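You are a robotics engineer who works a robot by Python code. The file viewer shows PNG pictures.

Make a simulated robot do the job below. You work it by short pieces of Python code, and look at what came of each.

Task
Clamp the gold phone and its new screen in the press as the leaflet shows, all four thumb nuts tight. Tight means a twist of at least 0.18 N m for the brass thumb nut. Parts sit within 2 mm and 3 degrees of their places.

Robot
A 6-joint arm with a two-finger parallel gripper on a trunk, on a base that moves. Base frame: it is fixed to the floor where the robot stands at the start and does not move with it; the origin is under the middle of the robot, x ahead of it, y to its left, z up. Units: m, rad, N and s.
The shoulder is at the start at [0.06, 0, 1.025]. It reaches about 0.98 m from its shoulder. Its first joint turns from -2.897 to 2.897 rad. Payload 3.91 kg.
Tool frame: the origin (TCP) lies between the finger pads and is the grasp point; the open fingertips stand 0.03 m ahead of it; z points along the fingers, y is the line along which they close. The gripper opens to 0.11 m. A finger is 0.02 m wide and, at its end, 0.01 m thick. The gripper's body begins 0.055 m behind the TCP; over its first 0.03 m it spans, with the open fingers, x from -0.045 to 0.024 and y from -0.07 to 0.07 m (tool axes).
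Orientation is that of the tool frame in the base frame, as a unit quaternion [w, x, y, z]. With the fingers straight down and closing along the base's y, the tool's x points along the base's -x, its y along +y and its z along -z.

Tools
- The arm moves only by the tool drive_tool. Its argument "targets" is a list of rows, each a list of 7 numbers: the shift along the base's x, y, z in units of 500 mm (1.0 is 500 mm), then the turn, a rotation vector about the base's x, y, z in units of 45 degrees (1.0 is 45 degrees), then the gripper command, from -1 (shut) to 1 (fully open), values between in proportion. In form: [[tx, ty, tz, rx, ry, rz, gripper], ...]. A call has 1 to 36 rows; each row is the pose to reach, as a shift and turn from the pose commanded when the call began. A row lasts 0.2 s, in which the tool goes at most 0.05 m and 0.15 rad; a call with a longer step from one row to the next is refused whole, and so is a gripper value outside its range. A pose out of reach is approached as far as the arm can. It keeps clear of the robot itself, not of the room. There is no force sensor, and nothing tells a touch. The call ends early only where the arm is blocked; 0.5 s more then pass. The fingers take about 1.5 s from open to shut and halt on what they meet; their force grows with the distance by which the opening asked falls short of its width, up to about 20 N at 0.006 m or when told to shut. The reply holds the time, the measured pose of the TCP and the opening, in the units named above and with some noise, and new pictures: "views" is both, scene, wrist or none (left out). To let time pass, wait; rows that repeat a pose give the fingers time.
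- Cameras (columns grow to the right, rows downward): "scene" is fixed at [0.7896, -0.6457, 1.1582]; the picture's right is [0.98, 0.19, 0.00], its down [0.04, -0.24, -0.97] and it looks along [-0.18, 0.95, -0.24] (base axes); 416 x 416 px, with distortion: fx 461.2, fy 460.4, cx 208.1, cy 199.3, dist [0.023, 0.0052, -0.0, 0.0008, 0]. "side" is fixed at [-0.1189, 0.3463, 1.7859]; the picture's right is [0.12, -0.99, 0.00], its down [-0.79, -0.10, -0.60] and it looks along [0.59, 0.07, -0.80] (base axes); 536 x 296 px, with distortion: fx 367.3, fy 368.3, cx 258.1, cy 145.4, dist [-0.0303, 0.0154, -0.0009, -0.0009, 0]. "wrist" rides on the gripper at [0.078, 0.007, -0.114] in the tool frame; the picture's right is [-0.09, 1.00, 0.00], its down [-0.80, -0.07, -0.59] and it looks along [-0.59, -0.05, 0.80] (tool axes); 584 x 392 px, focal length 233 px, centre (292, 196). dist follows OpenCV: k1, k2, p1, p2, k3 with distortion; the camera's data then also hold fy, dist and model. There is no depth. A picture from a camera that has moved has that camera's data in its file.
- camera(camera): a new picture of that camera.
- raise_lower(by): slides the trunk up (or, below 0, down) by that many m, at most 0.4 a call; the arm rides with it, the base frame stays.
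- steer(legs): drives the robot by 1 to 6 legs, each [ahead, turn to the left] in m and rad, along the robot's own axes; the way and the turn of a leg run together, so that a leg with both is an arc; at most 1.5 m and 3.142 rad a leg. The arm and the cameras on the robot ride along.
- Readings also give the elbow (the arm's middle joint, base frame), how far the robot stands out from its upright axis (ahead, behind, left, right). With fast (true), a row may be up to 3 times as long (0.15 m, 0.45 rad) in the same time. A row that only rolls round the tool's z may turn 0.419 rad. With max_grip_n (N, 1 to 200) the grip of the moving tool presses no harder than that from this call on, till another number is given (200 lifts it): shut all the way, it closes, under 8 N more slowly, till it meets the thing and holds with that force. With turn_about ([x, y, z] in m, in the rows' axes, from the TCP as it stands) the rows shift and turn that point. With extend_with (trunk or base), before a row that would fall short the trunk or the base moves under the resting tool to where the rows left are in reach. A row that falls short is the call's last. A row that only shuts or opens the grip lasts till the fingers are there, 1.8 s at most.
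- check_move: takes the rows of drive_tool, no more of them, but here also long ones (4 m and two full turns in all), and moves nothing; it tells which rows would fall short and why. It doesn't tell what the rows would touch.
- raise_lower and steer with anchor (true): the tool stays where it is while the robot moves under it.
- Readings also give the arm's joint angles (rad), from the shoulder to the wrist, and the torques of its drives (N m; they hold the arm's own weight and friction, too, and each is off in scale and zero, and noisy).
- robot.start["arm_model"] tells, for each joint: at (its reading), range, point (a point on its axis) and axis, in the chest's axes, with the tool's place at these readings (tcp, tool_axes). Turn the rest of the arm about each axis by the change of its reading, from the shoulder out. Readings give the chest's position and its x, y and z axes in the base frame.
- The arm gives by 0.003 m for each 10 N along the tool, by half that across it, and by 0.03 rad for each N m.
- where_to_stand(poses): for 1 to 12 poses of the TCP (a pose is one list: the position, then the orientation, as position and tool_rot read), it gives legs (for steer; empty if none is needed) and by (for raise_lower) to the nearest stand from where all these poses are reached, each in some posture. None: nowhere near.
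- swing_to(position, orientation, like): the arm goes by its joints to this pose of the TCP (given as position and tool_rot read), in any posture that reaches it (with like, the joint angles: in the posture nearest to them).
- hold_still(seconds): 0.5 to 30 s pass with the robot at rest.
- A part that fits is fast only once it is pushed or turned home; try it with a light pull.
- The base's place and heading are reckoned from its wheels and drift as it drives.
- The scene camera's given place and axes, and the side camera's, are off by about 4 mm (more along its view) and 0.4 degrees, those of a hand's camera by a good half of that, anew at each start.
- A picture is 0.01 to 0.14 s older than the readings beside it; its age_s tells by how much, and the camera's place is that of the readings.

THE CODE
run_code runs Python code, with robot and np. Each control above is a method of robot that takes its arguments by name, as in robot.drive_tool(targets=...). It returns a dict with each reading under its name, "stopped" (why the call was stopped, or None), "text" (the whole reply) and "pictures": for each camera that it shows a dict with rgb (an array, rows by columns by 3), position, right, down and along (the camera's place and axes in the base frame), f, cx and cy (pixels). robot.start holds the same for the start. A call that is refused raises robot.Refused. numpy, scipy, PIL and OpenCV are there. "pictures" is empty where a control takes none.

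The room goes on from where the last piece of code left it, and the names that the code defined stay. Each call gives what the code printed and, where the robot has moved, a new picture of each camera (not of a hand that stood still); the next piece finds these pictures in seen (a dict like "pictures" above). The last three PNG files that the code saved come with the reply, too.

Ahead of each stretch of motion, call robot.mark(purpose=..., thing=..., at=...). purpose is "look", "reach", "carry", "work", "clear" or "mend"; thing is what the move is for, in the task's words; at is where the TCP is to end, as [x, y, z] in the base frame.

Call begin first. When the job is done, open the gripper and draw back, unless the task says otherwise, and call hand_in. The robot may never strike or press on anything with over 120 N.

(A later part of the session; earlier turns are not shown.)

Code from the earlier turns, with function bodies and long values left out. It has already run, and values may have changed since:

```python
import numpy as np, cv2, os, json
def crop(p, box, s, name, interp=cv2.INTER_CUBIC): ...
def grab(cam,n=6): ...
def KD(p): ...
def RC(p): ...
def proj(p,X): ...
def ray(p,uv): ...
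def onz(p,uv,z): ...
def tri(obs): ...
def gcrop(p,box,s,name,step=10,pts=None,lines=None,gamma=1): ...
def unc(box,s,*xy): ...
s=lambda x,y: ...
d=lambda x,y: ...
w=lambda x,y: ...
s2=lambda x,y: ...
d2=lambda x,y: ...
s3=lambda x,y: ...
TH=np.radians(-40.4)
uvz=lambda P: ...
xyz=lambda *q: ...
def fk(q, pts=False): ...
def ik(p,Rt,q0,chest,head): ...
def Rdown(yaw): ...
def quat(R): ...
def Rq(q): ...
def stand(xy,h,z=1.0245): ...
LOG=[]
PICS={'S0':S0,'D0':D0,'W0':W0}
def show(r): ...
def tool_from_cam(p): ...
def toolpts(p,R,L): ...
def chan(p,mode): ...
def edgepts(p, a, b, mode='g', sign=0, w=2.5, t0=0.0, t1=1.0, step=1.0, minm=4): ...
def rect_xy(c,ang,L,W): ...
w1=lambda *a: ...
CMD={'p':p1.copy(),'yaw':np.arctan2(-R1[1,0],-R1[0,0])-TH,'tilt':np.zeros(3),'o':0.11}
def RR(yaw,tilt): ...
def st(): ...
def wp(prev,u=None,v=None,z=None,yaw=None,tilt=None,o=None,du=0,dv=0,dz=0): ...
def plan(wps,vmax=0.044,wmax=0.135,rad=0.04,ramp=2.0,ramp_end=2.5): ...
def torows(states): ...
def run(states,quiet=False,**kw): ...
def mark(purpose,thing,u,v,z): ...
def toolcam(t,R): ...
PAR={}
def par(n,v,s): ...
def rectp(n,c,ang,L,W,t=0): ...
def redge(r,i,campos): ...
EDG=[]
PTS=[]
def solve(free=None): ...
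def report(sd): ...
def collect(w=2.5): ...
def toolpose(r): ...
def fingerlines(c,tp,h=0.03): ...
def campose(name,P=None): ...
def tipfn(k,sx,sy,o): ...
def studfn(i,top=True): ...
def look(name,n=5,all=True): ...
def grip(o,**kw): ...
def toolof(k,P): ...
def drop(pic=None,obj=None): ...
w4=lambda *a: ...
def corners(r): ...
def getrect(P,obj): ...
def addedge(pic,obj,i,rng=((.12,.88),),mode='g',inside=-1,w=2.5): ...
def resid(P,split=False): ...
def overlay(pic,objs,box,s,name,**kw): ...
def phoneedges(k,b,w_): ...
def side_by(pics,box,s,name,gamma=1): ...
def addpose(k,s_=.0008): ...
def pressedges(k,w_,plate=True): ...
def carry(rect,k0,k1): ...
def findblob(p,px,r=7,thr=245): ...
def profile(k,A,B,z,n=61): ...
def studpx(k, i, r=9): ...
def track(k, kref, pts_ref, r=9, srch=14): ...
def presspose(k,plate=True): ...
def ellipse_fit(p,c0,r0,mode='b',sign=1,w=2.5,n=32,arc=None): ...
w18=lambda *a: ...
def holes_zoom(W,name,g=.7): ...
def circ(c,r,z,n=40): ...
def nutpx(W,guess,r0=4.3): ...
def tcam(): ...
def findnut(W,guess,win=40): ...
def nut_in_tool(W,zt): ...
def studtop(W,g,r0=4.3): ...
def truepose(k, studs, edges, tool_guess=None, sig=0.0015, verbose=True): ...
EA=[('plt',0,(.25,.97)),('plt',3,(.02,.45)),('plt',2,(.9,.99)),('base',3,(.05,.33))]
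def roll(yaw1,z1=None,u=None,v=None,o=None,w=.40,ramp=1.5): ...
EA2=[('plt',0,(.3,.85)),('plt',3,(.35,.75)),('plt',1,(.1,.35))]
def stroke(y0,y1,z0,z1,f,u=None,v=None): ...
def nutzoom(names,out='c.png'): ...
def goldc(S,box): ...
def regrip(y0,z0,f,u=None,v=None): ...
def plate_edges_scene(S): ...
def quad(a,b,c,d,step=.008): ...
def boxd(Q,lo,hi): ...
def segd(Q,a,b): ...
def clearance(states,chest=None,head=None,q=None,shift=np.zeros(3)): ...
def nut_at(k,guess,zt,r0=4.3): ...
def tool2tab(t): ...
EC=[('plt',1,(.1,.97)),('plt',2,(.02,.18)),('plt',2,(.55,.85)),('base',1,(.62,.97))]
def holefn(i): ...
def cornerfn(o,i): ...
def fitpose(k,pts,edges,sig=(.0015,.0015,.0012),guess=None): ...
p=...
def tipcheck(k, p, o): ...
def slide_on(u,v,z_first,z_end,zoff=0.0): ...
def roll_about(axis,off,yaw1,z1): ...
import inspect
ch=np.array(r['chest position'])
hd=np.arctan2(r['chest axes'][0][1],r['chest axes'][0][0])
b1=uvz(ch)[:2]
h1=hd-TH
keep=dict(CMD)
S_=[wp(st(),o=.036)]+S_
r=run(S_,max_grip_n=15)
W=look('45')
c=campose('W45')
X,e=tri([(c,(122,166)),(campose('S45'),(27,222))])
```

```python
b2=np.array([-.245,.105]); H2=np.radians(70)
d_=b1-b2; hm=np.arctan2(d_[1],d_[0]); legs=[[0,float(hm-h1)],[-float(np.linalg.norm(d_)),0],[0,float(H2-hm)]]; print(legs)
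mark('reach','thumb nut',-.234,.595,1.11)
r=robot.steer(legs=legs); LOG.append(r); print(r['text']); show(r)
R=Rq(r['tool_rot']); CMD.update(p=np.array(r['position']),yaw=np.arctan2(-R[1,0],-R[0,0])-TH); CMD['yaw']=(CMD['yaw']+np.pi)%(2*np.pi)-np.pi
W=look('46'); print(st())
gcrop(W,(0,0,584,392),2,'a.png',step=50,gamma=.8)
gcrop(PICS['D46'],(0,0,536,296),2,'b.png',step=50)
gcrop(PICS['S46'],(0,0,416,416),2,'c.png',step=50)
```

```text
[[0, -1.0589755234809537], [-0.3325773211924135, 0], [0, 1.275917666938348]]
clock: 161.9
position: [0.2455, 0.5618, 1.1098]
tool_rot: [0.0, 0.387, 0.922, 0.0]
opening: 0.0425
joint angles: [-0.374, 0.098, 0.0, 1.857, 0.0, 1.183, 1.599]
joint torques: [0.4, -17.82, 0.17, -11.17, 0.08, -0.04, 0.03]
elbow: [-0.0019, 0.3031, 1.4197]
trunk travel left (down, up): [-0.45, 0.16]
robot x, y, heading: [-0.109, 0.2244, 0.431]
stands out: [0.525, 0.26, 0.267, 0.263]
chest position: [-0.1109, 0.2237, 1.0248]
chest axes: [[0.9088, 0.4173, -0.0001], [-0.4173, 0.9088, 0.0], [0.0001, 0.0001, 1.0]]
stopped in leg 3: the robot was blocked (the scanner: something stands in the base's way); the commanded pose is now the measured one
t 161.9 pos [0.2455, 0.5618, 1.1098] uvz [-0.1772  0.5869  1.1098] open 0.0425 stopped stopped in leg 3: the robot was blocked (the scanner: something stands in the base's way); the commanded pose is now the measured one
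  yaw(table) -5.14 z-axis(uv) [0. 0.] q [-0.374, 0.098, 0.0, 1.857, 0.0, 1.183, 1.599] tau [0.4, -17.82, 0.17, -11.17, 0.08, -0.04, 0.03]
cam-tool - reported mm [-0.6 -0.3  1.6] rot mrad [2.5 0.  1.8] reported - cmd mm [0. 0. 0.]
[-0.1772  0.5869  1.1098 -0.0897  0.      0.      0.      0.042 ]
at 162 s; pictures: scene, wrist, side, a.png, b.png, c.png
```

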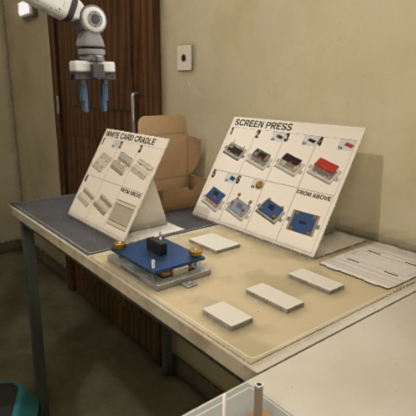

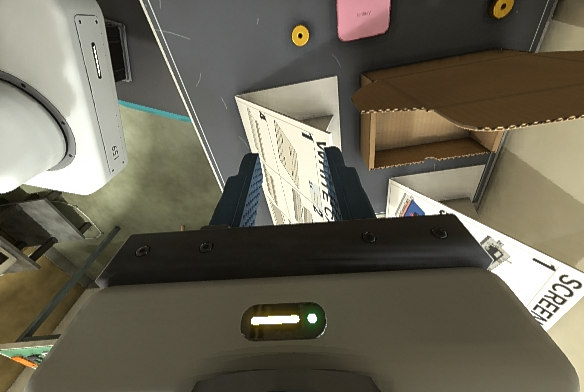

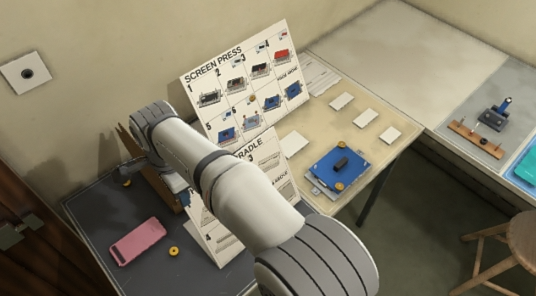

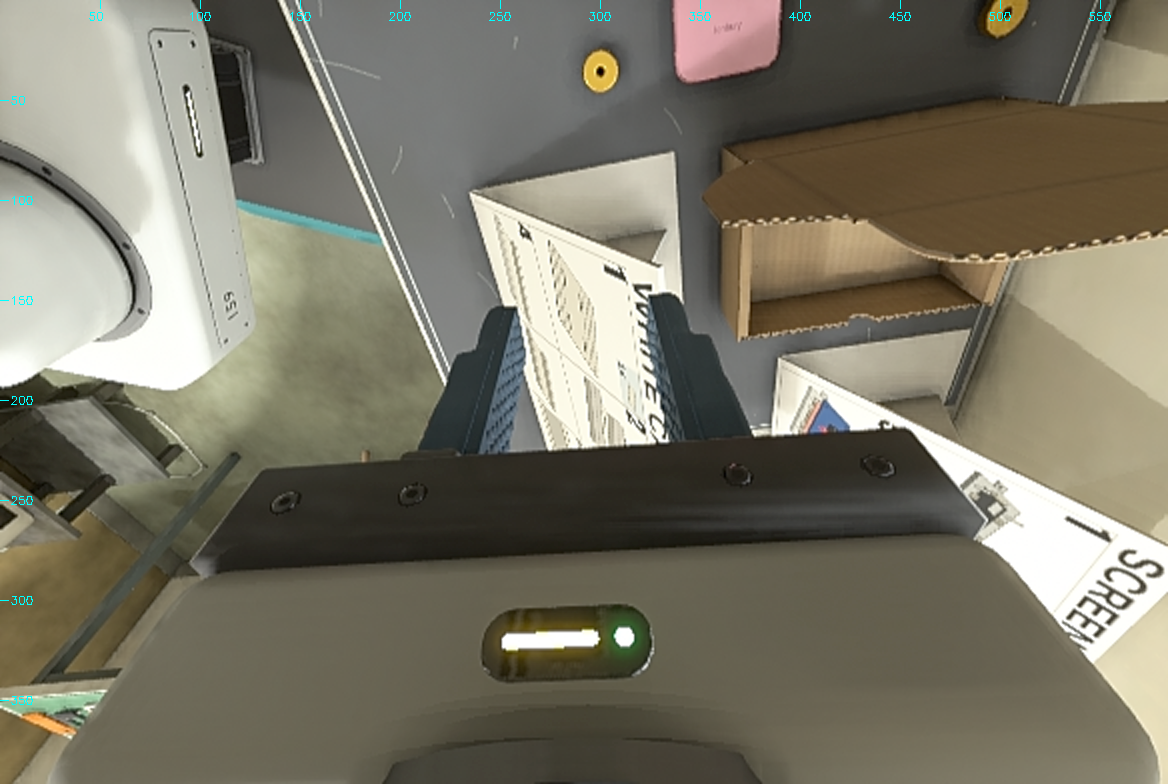

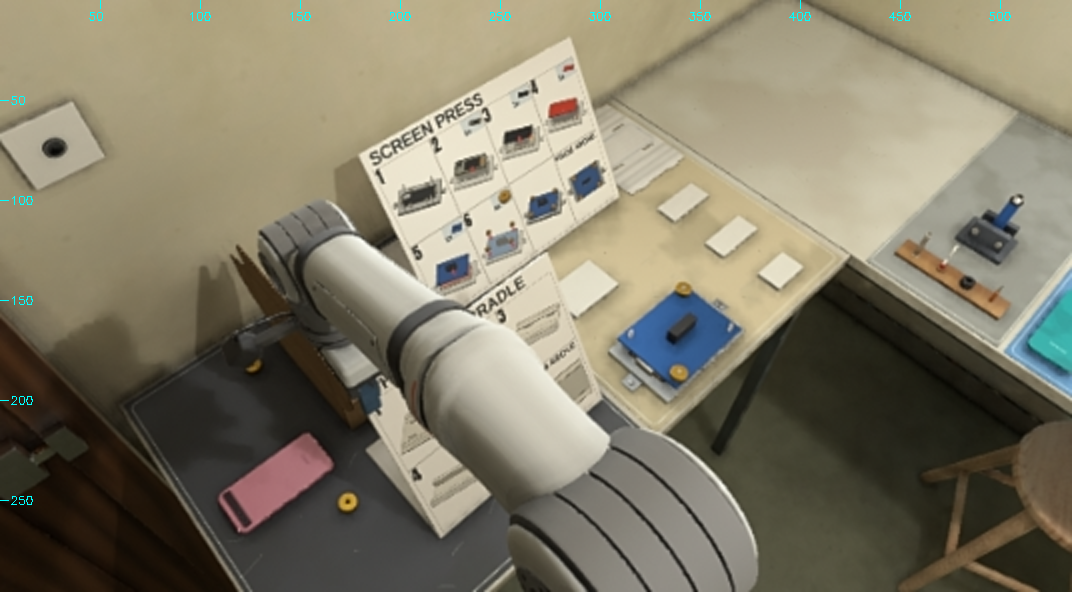

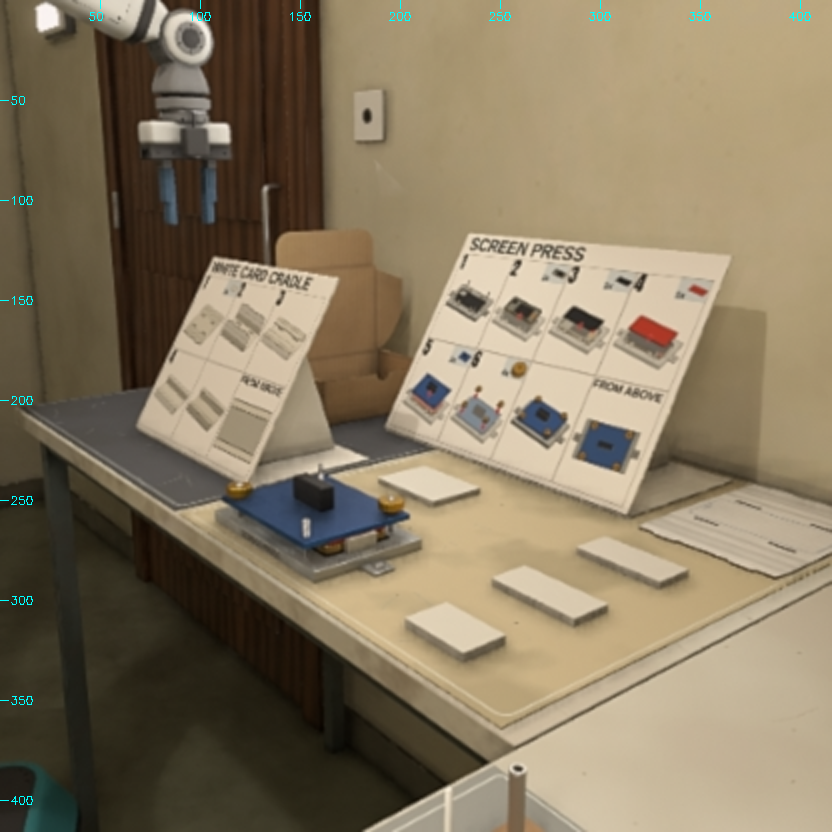

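```python
c=campose('W46'); print(c['position'])
r=LOG[-1]; print('base',uvz(r['chest position']),np.degrees(np.arctan2(r['chest axes'][0][1],r['chest axes'][0][0])-TH))
cc,ax,_=nutpx(W,(300,35.5),2.0); print(cc,ax)
print('n2',onz(c,cc,.816),'n3',onz(c,(503,6.5),.816))
cD=campose('D46'); print('n2 side',onz(cD,(173.7,250),.816),'n3 side',onz(campose('D45'),(126,181.5),.816))
print('leaflet foot corners',onz(c,[(235,96),(337,76)],.806))
print('box bottom corners',onz(c,[(361,74)],.868),onz(c,[(500,49),(535,51)],.806))
print('table edge',onz(c,[(143,5),(190,120),(222,192)],.8045))
print('table back edge',onz(c,[(553,5),(535,51),(478,210)],.8045))
gcrop(W,(330,0,584,180),5,'a.png',gamma=.7)
gcrop(PICS['D45'],(100,110,220,230),8,'b.png',gamma=.7)
gcrop(PICS['S46'],(125,105,215,220),8,'c.png',gamma=.7)
```

```text
[-0.2527  0.6003  1.2246]
base [-0.2294  0.0985  1.0248] 65.06349593296795
[299.7044  35.3114] (4.033066749572754, 5.003777027130127)
n2 [[-0.2369  0.6093  0.816 ]] n3 [[-0.2199  0.8871  0.816 ]]
n2 side [[-0.2336  0.6148  0.816 ]] n3 side [[-0.2169  0.8922  0.816 ]]
leaflet foot corners [[-0.1722  0.4883  0.806 ]
 [-0.1723  0.6604  0.806 ]]
box bottom corners [[-0.1809  0.6841  0.868 ]] [[-0.1656  0.9074  0.806 ]
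 [-0.1533  0.9612  0.806 ]]
table edge [[-0.3095  0.4     0.8045]
 [-0.1471  0.3948  0.8045]
 [ 0.0154  0.3953  0.8045]]
table back edge [[-0.2084  0.9634  0.8045]
 [-0.1529  0.9624  0.8045]
 [ 0.1718  0.9689  0.8045]]
at 162 s; pictures: a.png, b.png, c.png
```

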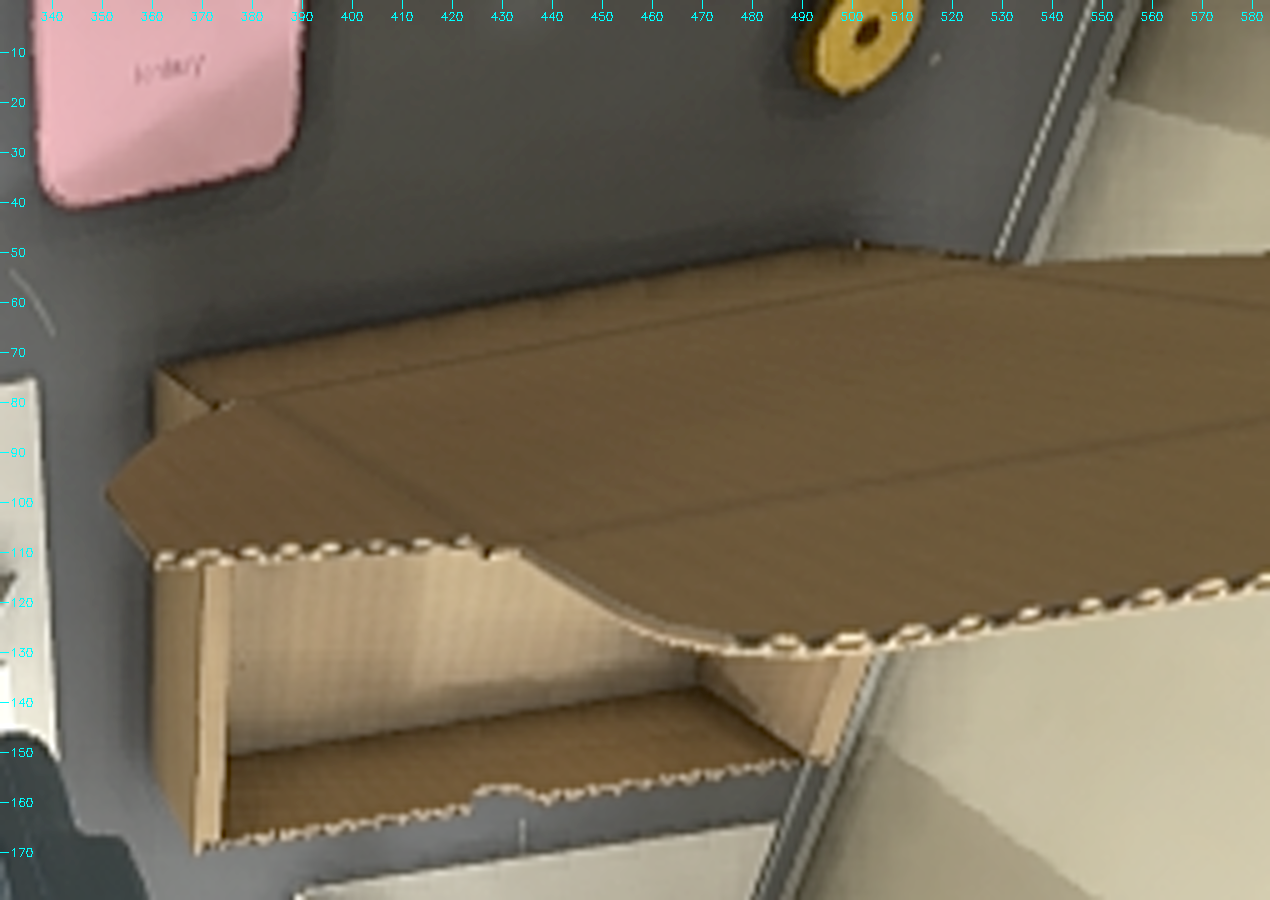

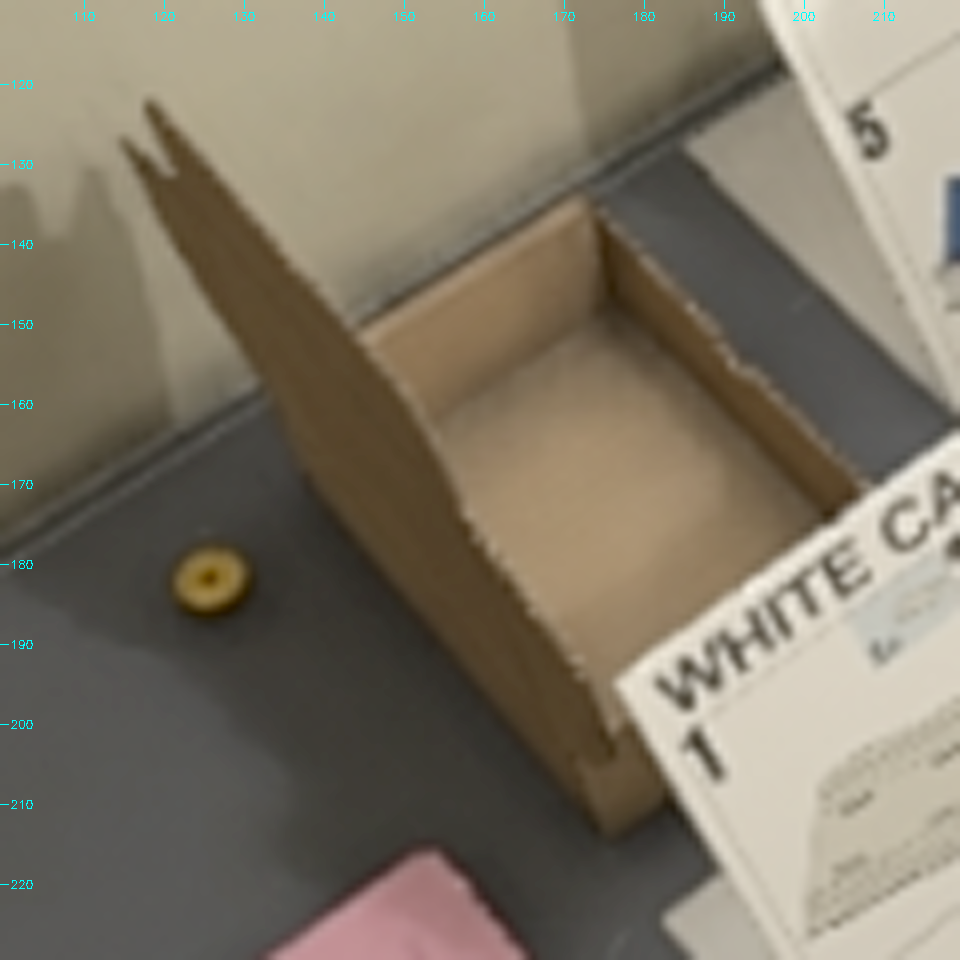

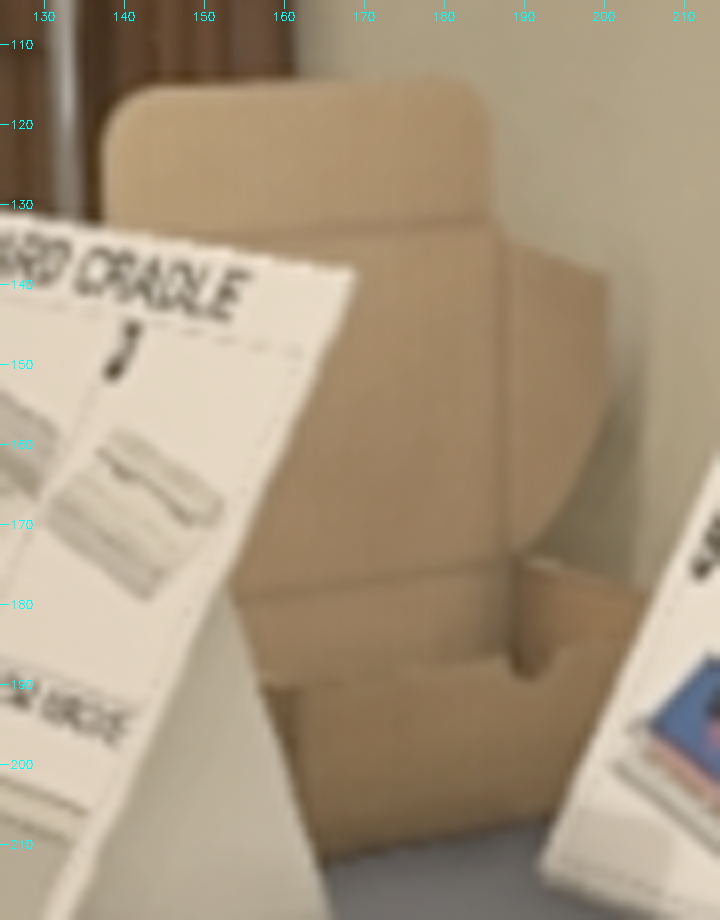

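```python
print('lid bottom',onz(c,[(361,73),(430,60.5),(500,48.5)],.8045))
print('hinge',onz(c,[(380,79),(525,53.5)],.866))
print('fold',onz(c,[(435,108),(583,83)],1.003))
print('top',onz(c,[(500,127),(540,121),(583,113.5)],1.058))
cS=campose('S46'); cD=campose('D45')
off=np.array([-.002,-.004,0]); c2=dict(c); c2['position']=c['position']-off
print('far top corner',tri([(cS,(185,115)),(cD,(118.3,122))]))
print('far flap corner',tri([(cS,(200.3,138.5)),(cD,(115,126.5))]))
print('near flap corner',tri([(c2,(360,112)),(cD,(176.5,204))]))
print('leaflet top left',tri([(c2,(331,132)),(cD,(176.3,194.3)),(cS,(107.5,128.5))]))
print('pink',onz(c,[(337,5),(338,36),(345,41),(385,33),(390,5)],.813))
```

```text
lid bottom [[-0.1695  0.699   0.8045]
 [-0.1682  0.8057  0.8045]
 [-0.1659  0.9083  0.8045]]
hinge [[-0.1694  0.7107  0.866 ]
 [-0.1668  0.8977  0.866 ]]
fold [[-0.1673  0.7197  1.003 ]
 [-0.1667  0.8429  1.003 ]]
top [[-0.1659  0.7393  1.058 ]
 [-0.1656  0.7661  1.058 ]
 [-0.166   0.7936  1.058 ]]
far top corner (array([-0.1618,  0.8897,  1.0574]), [array([-0.5,  0.4]), array([-0.1, -0.8])])
far flap corner (array([-0.1623,  0.9529,  0.9807]), [array([-0.,  0.]), array([-0. , -0.1])])
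near flap corner (array([-0.1584,  0.6667,  0.9314]), [array([-4.4, -6.9]), array([ 1.3, -3.6])])
leaflet top left (array([-0.17  ,  0.6258,  1.0308]), [array([1.8, 0.6]), array([0.1, 0.2]), array([-0.5,  0.1])])
pink [[-0.2615  0.665   0.813 ]
 [-0.2261  0.6642  0.813 ]
 [-0.2182  0.674   0.813 ]
 [-0.2177  0.7314  0.813 ]
 [-0.2487  0.7364  0.813 ]]
at 162 s; pictures: none, as the robot has not moved
```

```python
SH=np.array([-.001,-.003,0])
S_=plan([dict(u=-.246,v=.60,z=1.105,yaw=-1),dict(u=-.241,v=.609,z=.93,yaw=0),dict(u=-.237,v=.609,z=.865)],rad=.03)
qs=clearance(S_,shift=SH); print(len(S_),robot.check_move(targets=torows(S_))['text'])
mark('reach','thumb nut',-.237,.609,.8352)
r=run(S_); W=look('47')
gcrop(W,(200,60,400,230),5,'a.png')
g=proj(campose('W47'),[-.237,.609,.816])[0]; print(g)
t=nut_at('47',g,st()[2]-.816,r0=3.6); print(tool2tab(t)+st()[:3])
```

```text
cradle/wrist 19mm@9  cradle/motor 20mm@8  cradle/flange 25mm@9  cradle/forearm 34mm@9  lid/motor 37mm@9  cradle/body 41mm@9
  q min [-0.5244  0.1048  0.      1.8418  0.      0.5789  1.6103  0.    ] 
  q max [-0.3951  0.4951  0.      2.0675  0.      1.1836  1.6766  0.    ]
10 every row is in reach
t 164.3 pos [0.2141, 0.6174, 0.8649] uvz [-0.2371  0.6089  0.8649] open 0.0425 stopped None
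  yaw(table) 0.16 z-axis(uv) [0. 0.] q [-0.51, 0.492, 0.0, 2.07, -0.003, 0.579, 1.644] tau [0.6, -26.47, 0.14, -7.27, 0.07, -0.07, 0.01]
  cmd [-0.237  0.609  0.865] 0.0
cam-tool - reported mm [-0.   0.2  1.6] rot mrad [ 1.4 -1.3  1.4] reported - cmd mm [-0.1 -0.1 -0.1]
[292.0527 149.0552]
hole px [293.13 149.33] tool mm [-0.45  0.85 49.  ] rim fit [-1.08  0.66 11.73]
[-0.2365  0.6099  0.816 ]
at 164 s; pictures: scene, wrist, side, a.png
```

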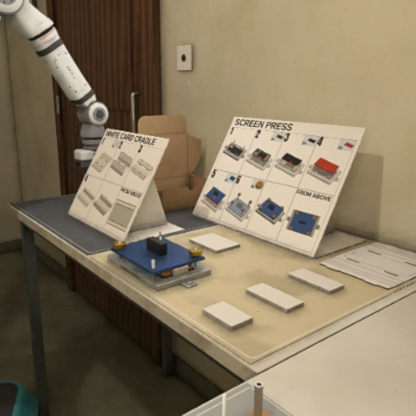

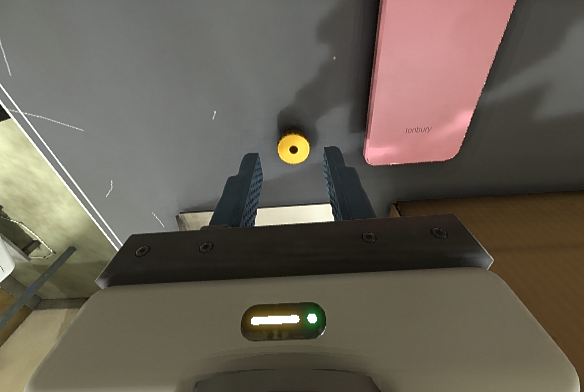

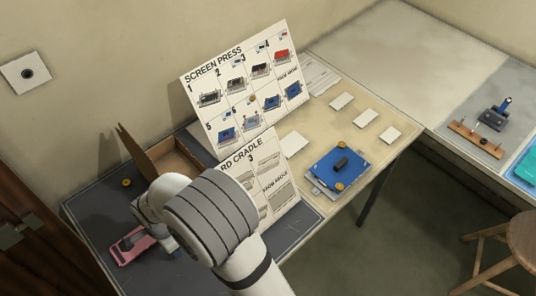

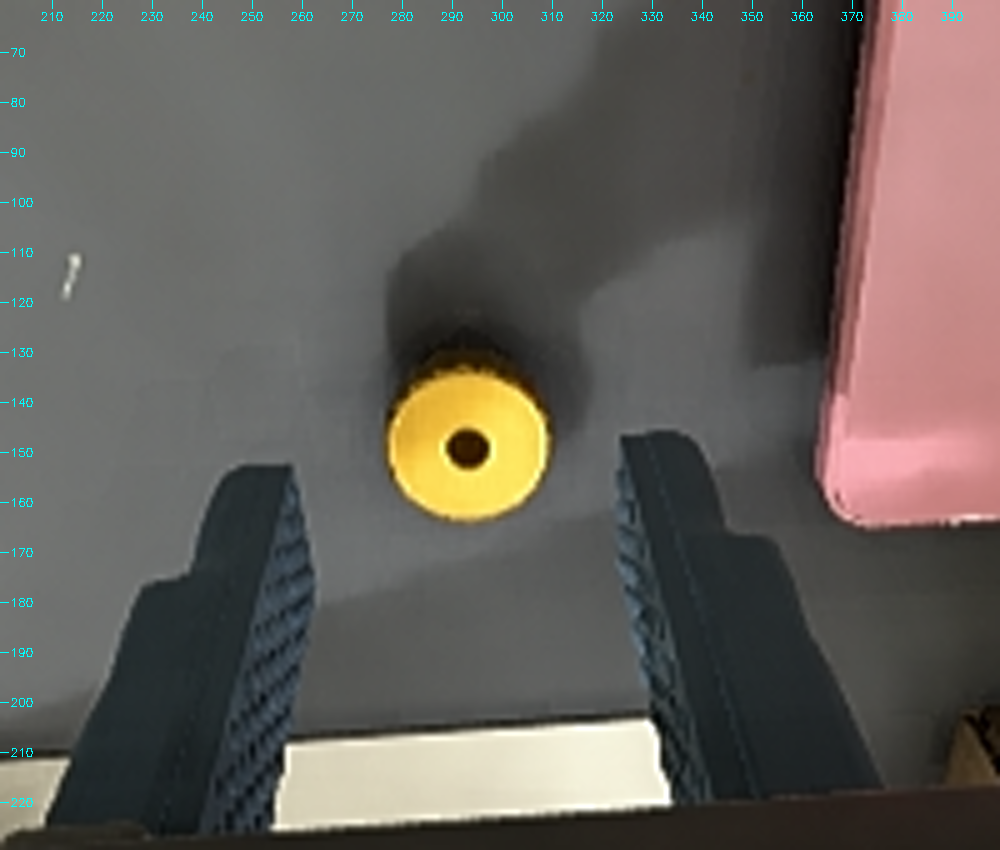

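```python
r=run(plan([dict(u=-.2366,v=.6096,z=.8352,o=.038)],vmax=.02,ramp=1,ramp_end=2)); W=look('48',all=False)
t=nut_at('48',(291.7,168),st()[2]-.816); gcrop(W,(240,120,345,215),8,'a.png')
```

```text
t 165.2 pos [0.2139, 0.6184, 0.8368] uvz [-0.2379  0.6096  0.8368] open 0.0385 stopped None
  yaw(table) 0.16 z-axis(uv) [0. 0.] q [-0.508, 0.553, 0.0, 2.073, -0.003, 0.515, 1.646] tau [0.56, -25.84, 0.16, -6.98, 0.08, -0.1, 0.02]
  cmd [-0.2366  0.6096  0.8352] 0.0
cam-tool - reported mm [ 0.6 -0.3  1.1] rot mrad [-0.1 -0.9 -1.7] reported - cmd mm [-1.3 -0.   1.6]
hole px [292.42 167.99] tool mm [ 0.35  0.3  19.2 ] rim fit [-0.04  0.18 11.78]
at 165 s; pictures: scene, wrist, side, a.png
```

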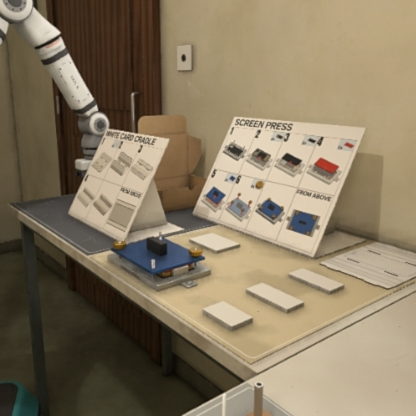

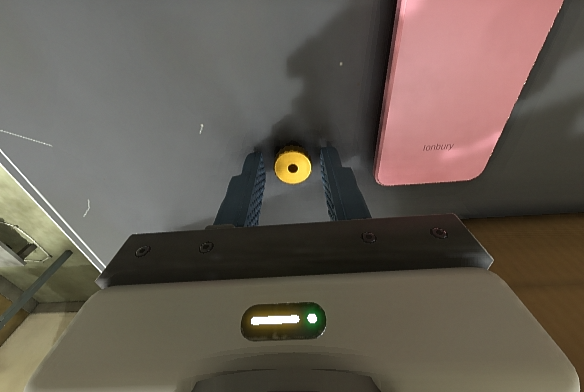

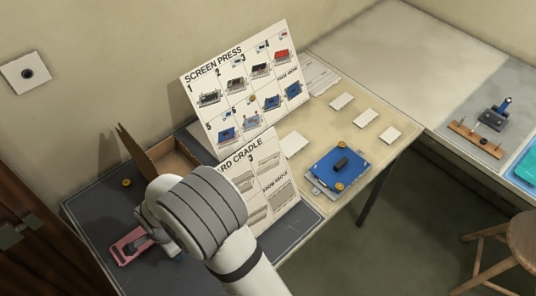

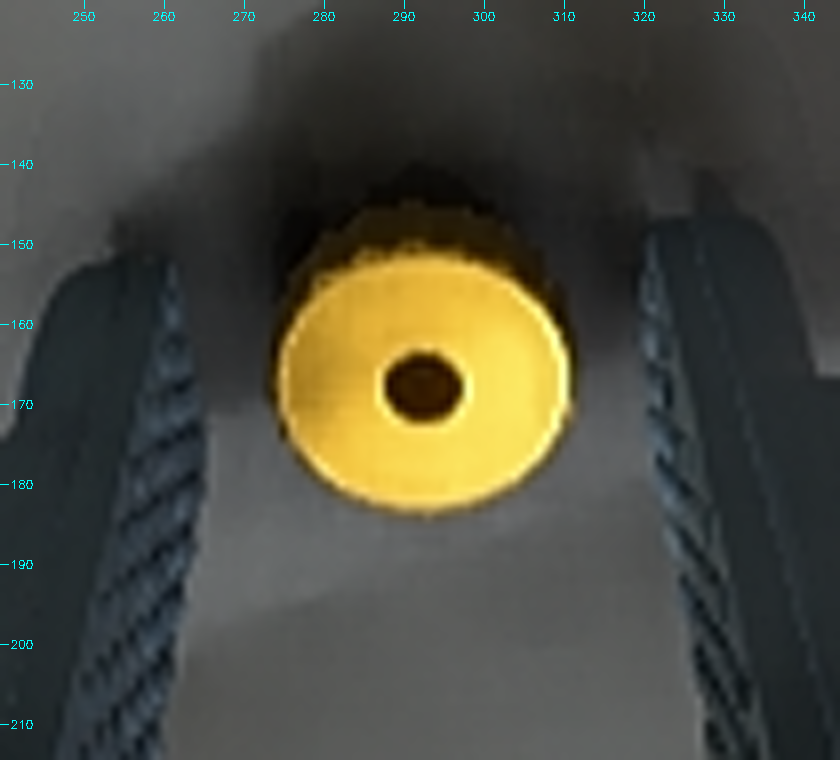

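```python
r=grip(0.0,max_grip_n=15); W=look('49',all=False); t49=nut_at('49',(291.7,168),.0192)
assert .023<r['opening']<.027
r=LOG[-1]; ch=np.array(r['chest position']); hd=np.arctan2(r['chest axes'][0][1],r['chest axes'][0][0])
SHO=uvz(ch)[:2]+.06*np.array([np.cos(hd-TH),np.sin(hd-TH)]); print('shoulder',SHO)
radial=lambda u,v:np.degrees(np.arctan2(v-SHO[1],u-SHO[0]))
uD,vD=.2332-.001,.5284-.002; yD=radial(uD,vD)+166; print(yD)
S_=plan([dict(u=-.241,z=.90),dict(u=-.245,v=.49,z=.965,yaw=18),dict(u=-.12,v=.45,z=.97,yaw=62),dict(u=.16,v=.46,z=.95,yaw=165),dict(u=uD,v=vD,z=.925,yaw=yD-3),dict(z=.8885,yaw=yD)],rad=.04)
qs=clearance(S_,shift=SH); print(len(S_))
print(robot.check_move(targets=torows(S_[:36]))['text'])
```

```text
t 166.6 pos [0.2141, 0.6185, 0.8372] uvz [-0.2378  0.6098  0.8372] open 0.025 stopped None
  yaw(table) 0.16 z-axis(uv) [ 0.0007 -0.0019] q [-0.508, 0.553, 0.0, 2.072, -0.003, 0.518, 1.644] tau [0.49, -26.8, 0.26, -6.76, 0.1, -0.02, 0.0]
  cmd [-0.2366  0.6096  0.8352] 0.0
cam-tool - reported mm [ 0.5 -0.2  1.1] rot mrad [ 0.7 -0.  -1.7] reported - cmd mm [-1.2  0.2  2. ]
hole px [291.81 167.77] tool mm [ 0.55 -0.09 19.2 ] rim fit [ 0.45 -0.09 11.89]
shoulder [-0.2041  0.153 ]
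206.5639266705149
cradle/wrist 18mm@0  cradle/motor 22mm@1  handle/fingers 24mm@31  cradle/flange 25mm@0  cradle/forearm 27mm@0  lid/motor 37mm@0
  q min [-0.542  -0.0016  0.      1.6459  0.      0.5353 -2.8973  0.    ] 
  q max [0.4316 0.6654 0.     2.4161 0.     0.8775 1.6457 0.    ]
32
every row is in reach
at 167 s; pictures: scene, wrist, side
```

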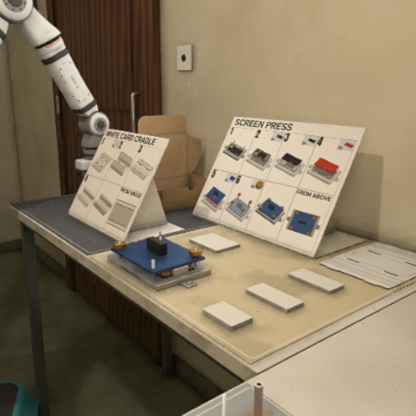

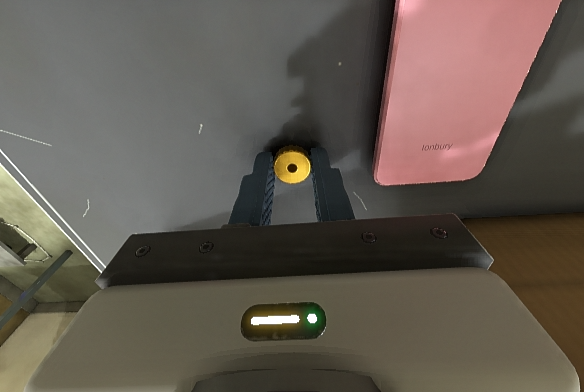

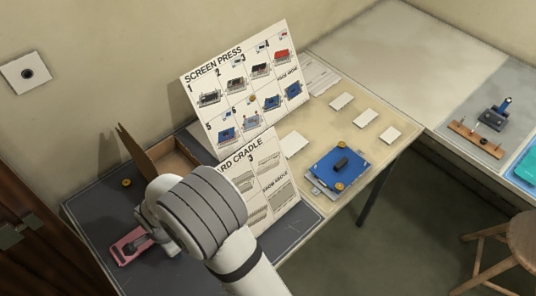

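```python
mark('carry','thumb nut',uD,vD,.8695)
r=run(S_); W=look('50')
for k in ('23','36','49','50'):
    try: print(k,end=' '); nut_at(k,(291.7,168),.0192)
    except Exception as e: print(e)
c=campose('W50')
gcrop(W,(0,0,584,260),2,'a.png',step=50,pts=[proj(c,studfn(i)(PAR))[0] for i in range(4)]+[proj(c,holefn(i)(PAR))[0] for i in range(4)])
gcrop(W,(240,110,345,200),9,'b.png',pts=[proj(c,holefn(i)(PAR))[0] for i in range(4)])
print([studfn(i)(PAR) for i in range(4)]); print(EC,EA,EA2)
```

```text
t 173.4 pos [0.5152, 0.2506, 0.8871] uvz [0.2299 0.5248 0.8871] open 0.025 stopped None
  yaw(table) 206.62 z-axis(uv) [ 0.0033 -0.005 ] q [0.426, 0.663, 0.0, 1.656, -0.005, 0.824, -2.894] tau [0.19, -32.84, 0.2, -9.13, 0.0, -0.11, 0.05]
  cmd [0.2322 0.5264 0.8885] 206.56
cam-tool - reported mm [ 0.1 -0.3  2.6] rot mrad [-0.4  0.5  1.6] reported - cmd mm [-2.3 -1.6 -1.4]
23 hole px [291.67 167.89] tool mm [ 0.47 -0.18 19.2 ] rim fit [ 0.11 -0.21 11.89]
36 hole px [291.48 166.07] tool mm [ 1.84 -0.19 19.2 ] rim fit [ 1.41 -0.19 11.91]
49 hole px [291.81 167.77] tool mm [ 0.55 -0.09 19.2 ] rim fit [ 0.45 -0.09 11.89]
50 hole px [291.26 167.77] tool mm [ 0.59 -0.44 19.2 ] rim fit [ 0.97 -0.24 11.92]
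[array([0.2326, 0.4328, 0.8511]), array([0.3563, 0.4321, 0.8511]), array([0.3569, 0.5277, 0.8511]), array([0.2332, 0.5284, 0.8511])]
[('plt', 1, (0.1, 0.97)), ('plt', 2, (0.02, 0.18)), ('plt', 2, (0.55, 0.85)), ('base', 1, (0.62, 0.97))] [('plt', 0, (0.25, 0.97)), ('plt', 3, (0.02, 0.45)), ('plt', 2, (0.9, 0.99)), ('base', 3, (0.05, 0.33))] [('plt', 0, (0.3, 0.85)), ('plt', 3, (0.35, 0.75)), ('plt', 1, (0.1, 0.35))]
at 173 s; pictures: scene, wrist, side, a.png, b.png
```

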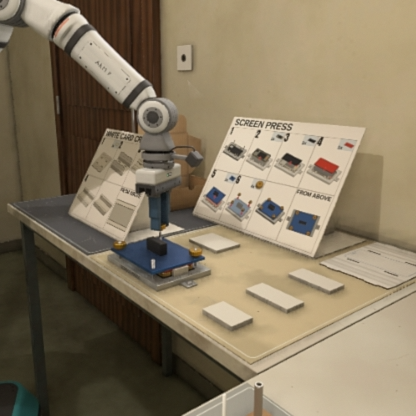

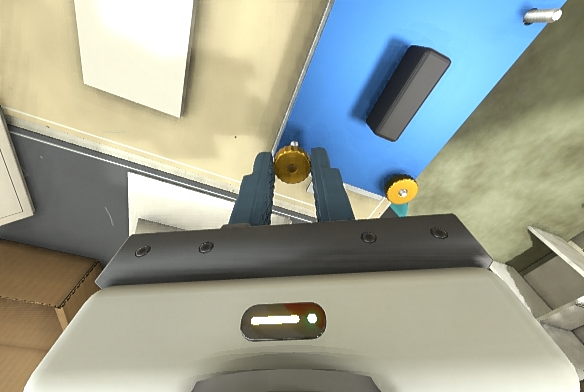

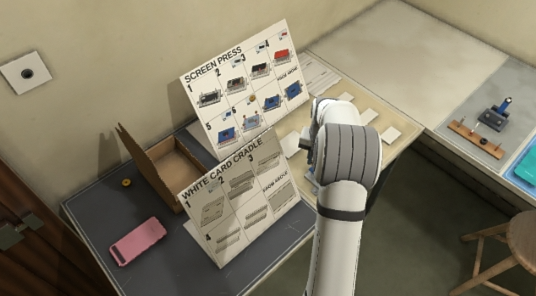

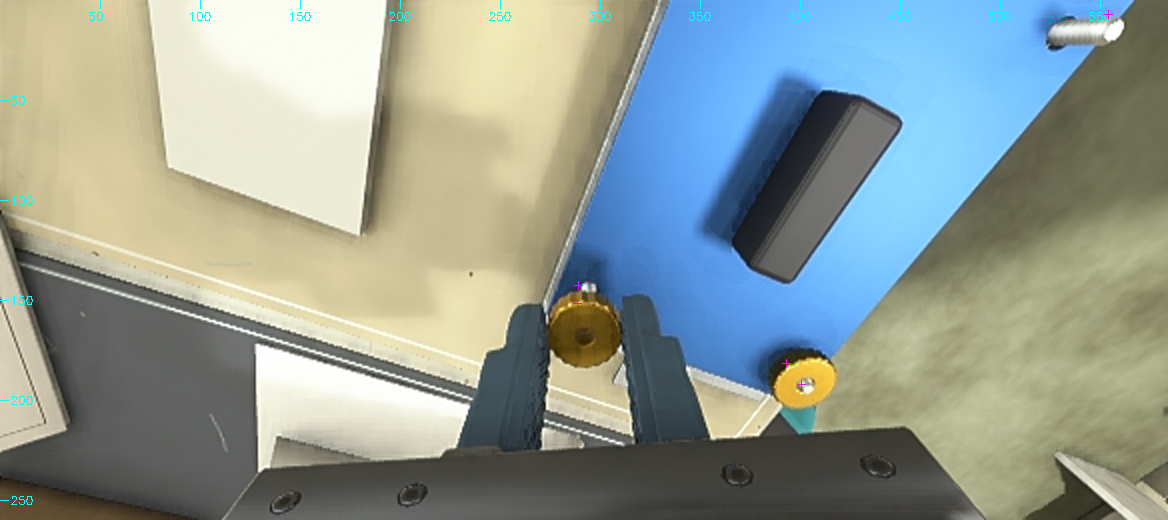

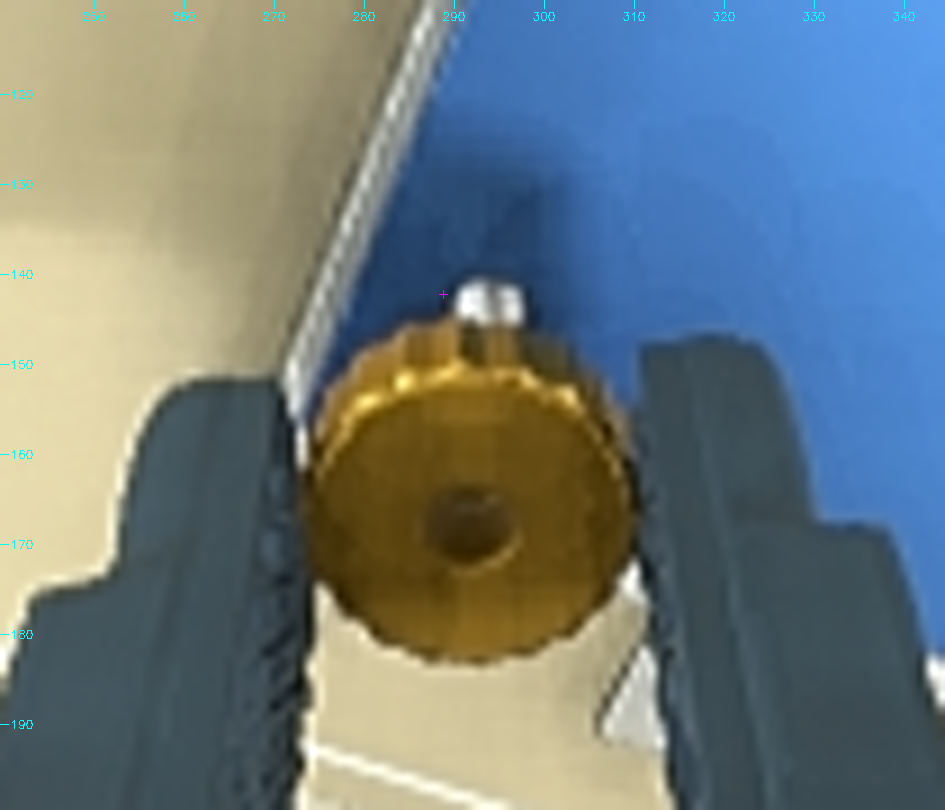

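```python
def shiftof(a,b,box):
    x0,y0,x1,y1=box; g=lambda p:cv2.cvtColor(p['rgb'],cv2.COLOR_RGB2GRAY)[y0:y1,x0:x1].astype(np.float32)
    M=np.eye(2,3,dtype=np.float32); cc,M=cv2.findTransformECC(g(a),g(b),M,cv2.MOTION_TRANSLATION,(3,100,1e-5),None,3); return M[:,2].round(2)
for k in ('S46','S50'):
  print(k,[ (nm,shiftof(PICS['S45'],PICS[k],bx).tolist()) for nm,bx in [('leaflet',(240,110,370,250)),('blocks',(195,265,350,335)),('corner',(0,190,70,240)),('socket',(170,35,200,75)),('bin',(200,375,300,415)),('press',(110,258,215,295))]])
for k in ('D46','D50'):
  print(k,[ (nm,shiftof(PICS['D45'],PICS[k],bx).tolist()) for nm,bx in [('leaflet',(185,15,290,100)),('corner',(50,180,110,230)),('socket',(0,45,60,100)),('other',(440,90,530,170))]])
side_by([PICS['S46'],PICS['S50']],(0,100,416,416),2,'a.png')
print(LOG[-1]['text'])
```

```text
S46 [('leaflet', [-0.019999999552965164, 0.009999999776482582]), ('blocks', [-0.0, -0.0]), ('corner', [-44.220001220703125, -40.880001068115234]), ('socket', [-0.3700000047683716, 0.9300000071525574]), ('bin', [0.009999999776482582, -0.019999999552965164]), ('press', [-0.029999999329447746, 0.019999999552965164])]
Traceback (most recent call last):
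  File "code96", line 5, in <module>
    print(k,[ (nm,shiftof(PICS['S45'],PICS[k],bx).tolist()) for nm,bx in [('leaflet',(240,110,370,250)),('blocks',(195,265,350,335)),('corner',(0,190,70,240)),('socket',(170,35,200,75)),('bin',(200,375,300,415)),('press',(110,258,215,295))]])
                  ~~~~~~~^^^^^^^^^^^^^^^^^^^^^^^^
  File "code96", line 3, in shiftof
    M=np.eye(2,3,dtype=np.float32); cc,M=cv2.findTransformECC(g(a),g(b),M,cv2.MOTION_TRANSLATION,(3,100,1e-5),None,3); return M[:,2].round(2)
                                         ~~~~~~~~~~~~~~~~~~~~^^^^^^^^^^^^^^^^^^^^^^^^^^^^^^^^^^^^^^^^^^^^^^^^^^^^^^^^
cv2.error: OpenCV(4.12.0) /io/opencv/modules/video/src/ecc.cpp:574: error: (-7:Iterations do not converge) NaN encountered. in function 'findTransformECC'
at 173 s; pictures: none, as the robot has not moved
```

```python
def sh_(a,b,bx):
    try: return [round(float(x),2) for x in shiftof(PICS[a],PICS[b],bx)]
    except Exception as e: return None
for a,k in (('S46','S47'),('S46','S50')):
  print(k,[ (nm,sh_(a,k,bx)) for nm,bx in [('leaflet',(240,110,370,250)),('blocks',(195,265,350,335)),('corner',(0,190,70,240)),('socket',(170,35,200,75)),('bin',(200,375,300,415)),('press',(110,258,215,295))]])
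for k in ('D46','D47','D50'):
  print(k,[ (nm,sh_('D45',k,bx)) for nm,bx in [('leaflet',(185,15,290,100)),('corner',(50,180,110,230)),('socket',(0,45,60,100)),('other',(440,90,530,170))]])
side_by([PICS['S46'],PICS['S50']],(0,100,416,416),2,'a.png')
print(LOG[-1]['text'])
```

```text
S47 [('leaflet', [-0.0, -0.0]), ('blocks', [-0.0, -0.0]), ('corner', [0.33, 0.26]), ('socket', [-0.02, 0.03]), ('bin', [-0.0, 0.0]), ('press', [0.01, -0.0])]
S50 [('leaflet', [0.02, -0.0]), ('blocks', [0.0, -0.0]), ('corner', [0.15, 0.11]), ('socket', [0.0, 0.0]), ('bin', [-0.01, 0.01]), ('press', [0.02, -0.02])]
D46 [('leaflet', [0.02, 0.01]), ('corner', [-0.26, -0.2]), ('socket', [0.0, 0.01]), ('other', [6.9, -2.54])]
D47 [('leaflet', [0.02, 0.01]), ('corner', [-0.02, -0.06]), ('socket', [-0.01, -0.01]), ('other', [13.32, 1.86])]
D50 [('leaflet', [0.02, -0.0]), ('corner', [-0.02, -0.12]), ('socket', [0.02, 0.01]), ('other', [14.78, 2.81])]
clock: 173.4
position: [0.5152, 0.2506, 0.8871]
tool_rot: [0.003, 0.993, -0.12, 0.0]
opening: 0.025
joint angles: [0.426, 0.663, 0.0, 1.656, -0.005, 0.824, -2.894]
joint torques: [0.19, -32.84, 0.2, -9.13, 0.0, -0.11, 0.05]
elbow: [0.22, 0.2486, 1.3133]
joints allow a turn about the tool's z of: [5.76, 0.0]
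trunk travel left (down, up): [-0.45, 0.16]
robot x, y, heading: [-0.109, 0.2244, 0.431]
stands out: [0.664, 0.26, 0.267, 0.316]
chest position: [-0.1106, 0.2237, 1.0249]
chest axes: [[0.9088, 0.4171, -0.0003], [-0.4171, 0.9088, 0.0], [0.0003, 0.0001, 1.0]]
at 173 s; pictures: a.png
```

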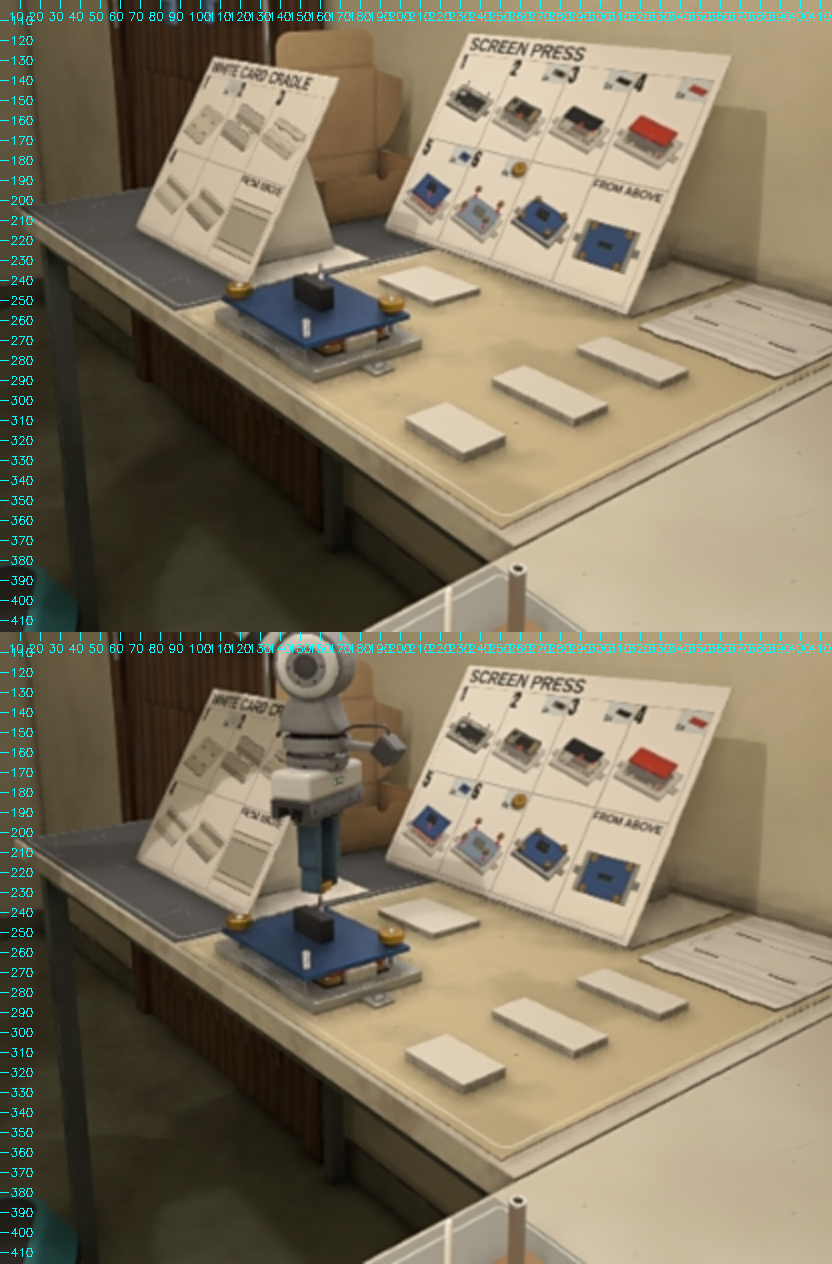

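```python
gA=studtop(W,studtop(W,(403.5,193),3.8),3.8); gB=studtop(W,studtop(W,(557,15.5),5.5),5.5); print(gA,gB)
gcrop(W,(380,170,425,210),14,'a.png',pts=[gA]); gcrop(W,(515,0,575,35),14,'b.png',pts=[gB])
par('e50',[0]*6,[.004,.004,.0015,.003,.003,.015])
def fitpose2(k,pts,edges,sig=(.004,.004,.0015,.003,.003,.015)):
    par('e'+k,[0]*6,list(sig)); PTS[:]=[p_ for p_ in PTS if p_[0]!='W'+k]; drop('W'+k)
    for fn,px,sg in pts: PTS.append(('W'+k,fn,np.array(px,float),sg))
    if pts: solve(['e'+k])
    for w_ in (2.5,1.3):
        drop('W'+k)
        for o,i,rg,md,ins in edges: addedge('W'+k,o,i,(rg,),w=w_,mode=md,inside=ins)
        solve(['e'+k])
    p,R=toolof(k,PAR); rs=resid(PAR,True)
    print('true tool',p,'true-cmd mm',((p-st()[:3])*1000).round(1),'rot',(PAR['e'+k][3:]*1000).round(1),'res',[round(float(r.mean()),2) for e,r in zip(EDG,rs) if e['pic']=='W'+k],[r.round(1).tolist() for e,r in zip(PTS,rs[len(EDG):]) if e[0]=='W'+k])
    return p,R
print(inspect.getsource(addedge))
p,R=fitpose2('50',[(studfn(0),gA,.5),(studfn(1),gB,.7)],[('plt',0,(.2,.85),'rb',None),('plt',2,(.3,.8),'rb',None),('plt',3,(.55,.8),'rb',None)])
c=campose('W50'); print('stud D in tool',(studfn(3)(PAR)-p)@R*1000, 'base px',proj(c,holefn(3)(PAR)))
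sb=lambda i,z:np.r_[studfn(i)(PAR)[:2],z]
gcrop(W,(275,125,315,160),22,'c.png',lines=[proj(c,[sb(3,.8349)+.003*np.array([np.cos(a),np.sin(a),0]) for a in np.linspace(0,6.29,30)])])
```

```text
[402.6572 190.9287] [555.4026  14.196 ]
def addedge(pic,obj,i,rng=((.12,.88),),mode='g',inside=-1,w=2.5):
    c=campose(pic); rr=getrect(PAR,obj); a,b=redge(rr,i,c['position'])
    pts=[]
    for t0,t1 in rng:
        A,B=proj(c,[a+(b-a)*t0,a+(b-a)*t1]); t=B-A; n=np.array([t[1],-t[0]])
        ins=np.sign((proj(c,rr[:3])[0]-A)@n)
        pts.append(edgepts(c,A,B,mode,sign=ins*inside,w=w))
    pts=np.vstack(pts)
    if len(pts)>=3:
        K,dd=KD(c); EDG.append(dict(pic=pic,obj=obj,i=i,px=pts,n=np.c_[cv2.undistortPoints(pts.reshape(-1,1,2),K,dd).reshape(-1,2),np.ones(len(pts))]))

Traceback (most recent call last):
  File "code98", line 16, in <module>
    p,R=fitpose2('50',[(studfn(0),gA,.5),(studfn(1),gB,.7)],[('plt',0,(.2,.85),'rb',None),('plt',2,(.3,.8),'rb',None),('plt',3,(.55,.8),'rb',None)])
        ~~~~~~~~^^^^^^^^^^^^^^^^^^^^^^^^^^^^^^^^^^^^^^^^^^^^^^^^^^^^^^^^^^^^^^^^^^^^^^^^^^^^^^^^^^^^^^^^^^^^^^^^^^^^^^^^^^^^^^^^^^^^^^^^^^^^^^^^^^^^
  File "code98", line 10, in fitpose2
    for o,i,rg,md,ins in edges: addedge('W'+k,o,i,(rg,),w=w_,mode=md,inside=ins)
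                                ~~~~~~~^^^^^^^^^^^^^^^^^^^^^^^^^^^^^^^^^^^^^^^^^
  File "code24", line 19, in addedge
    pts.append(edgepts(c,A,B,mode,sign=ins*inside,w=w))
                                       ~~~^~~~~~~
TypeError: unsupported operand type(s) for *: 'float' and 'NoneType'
at 173 s; pictures: a.png, b.png
```

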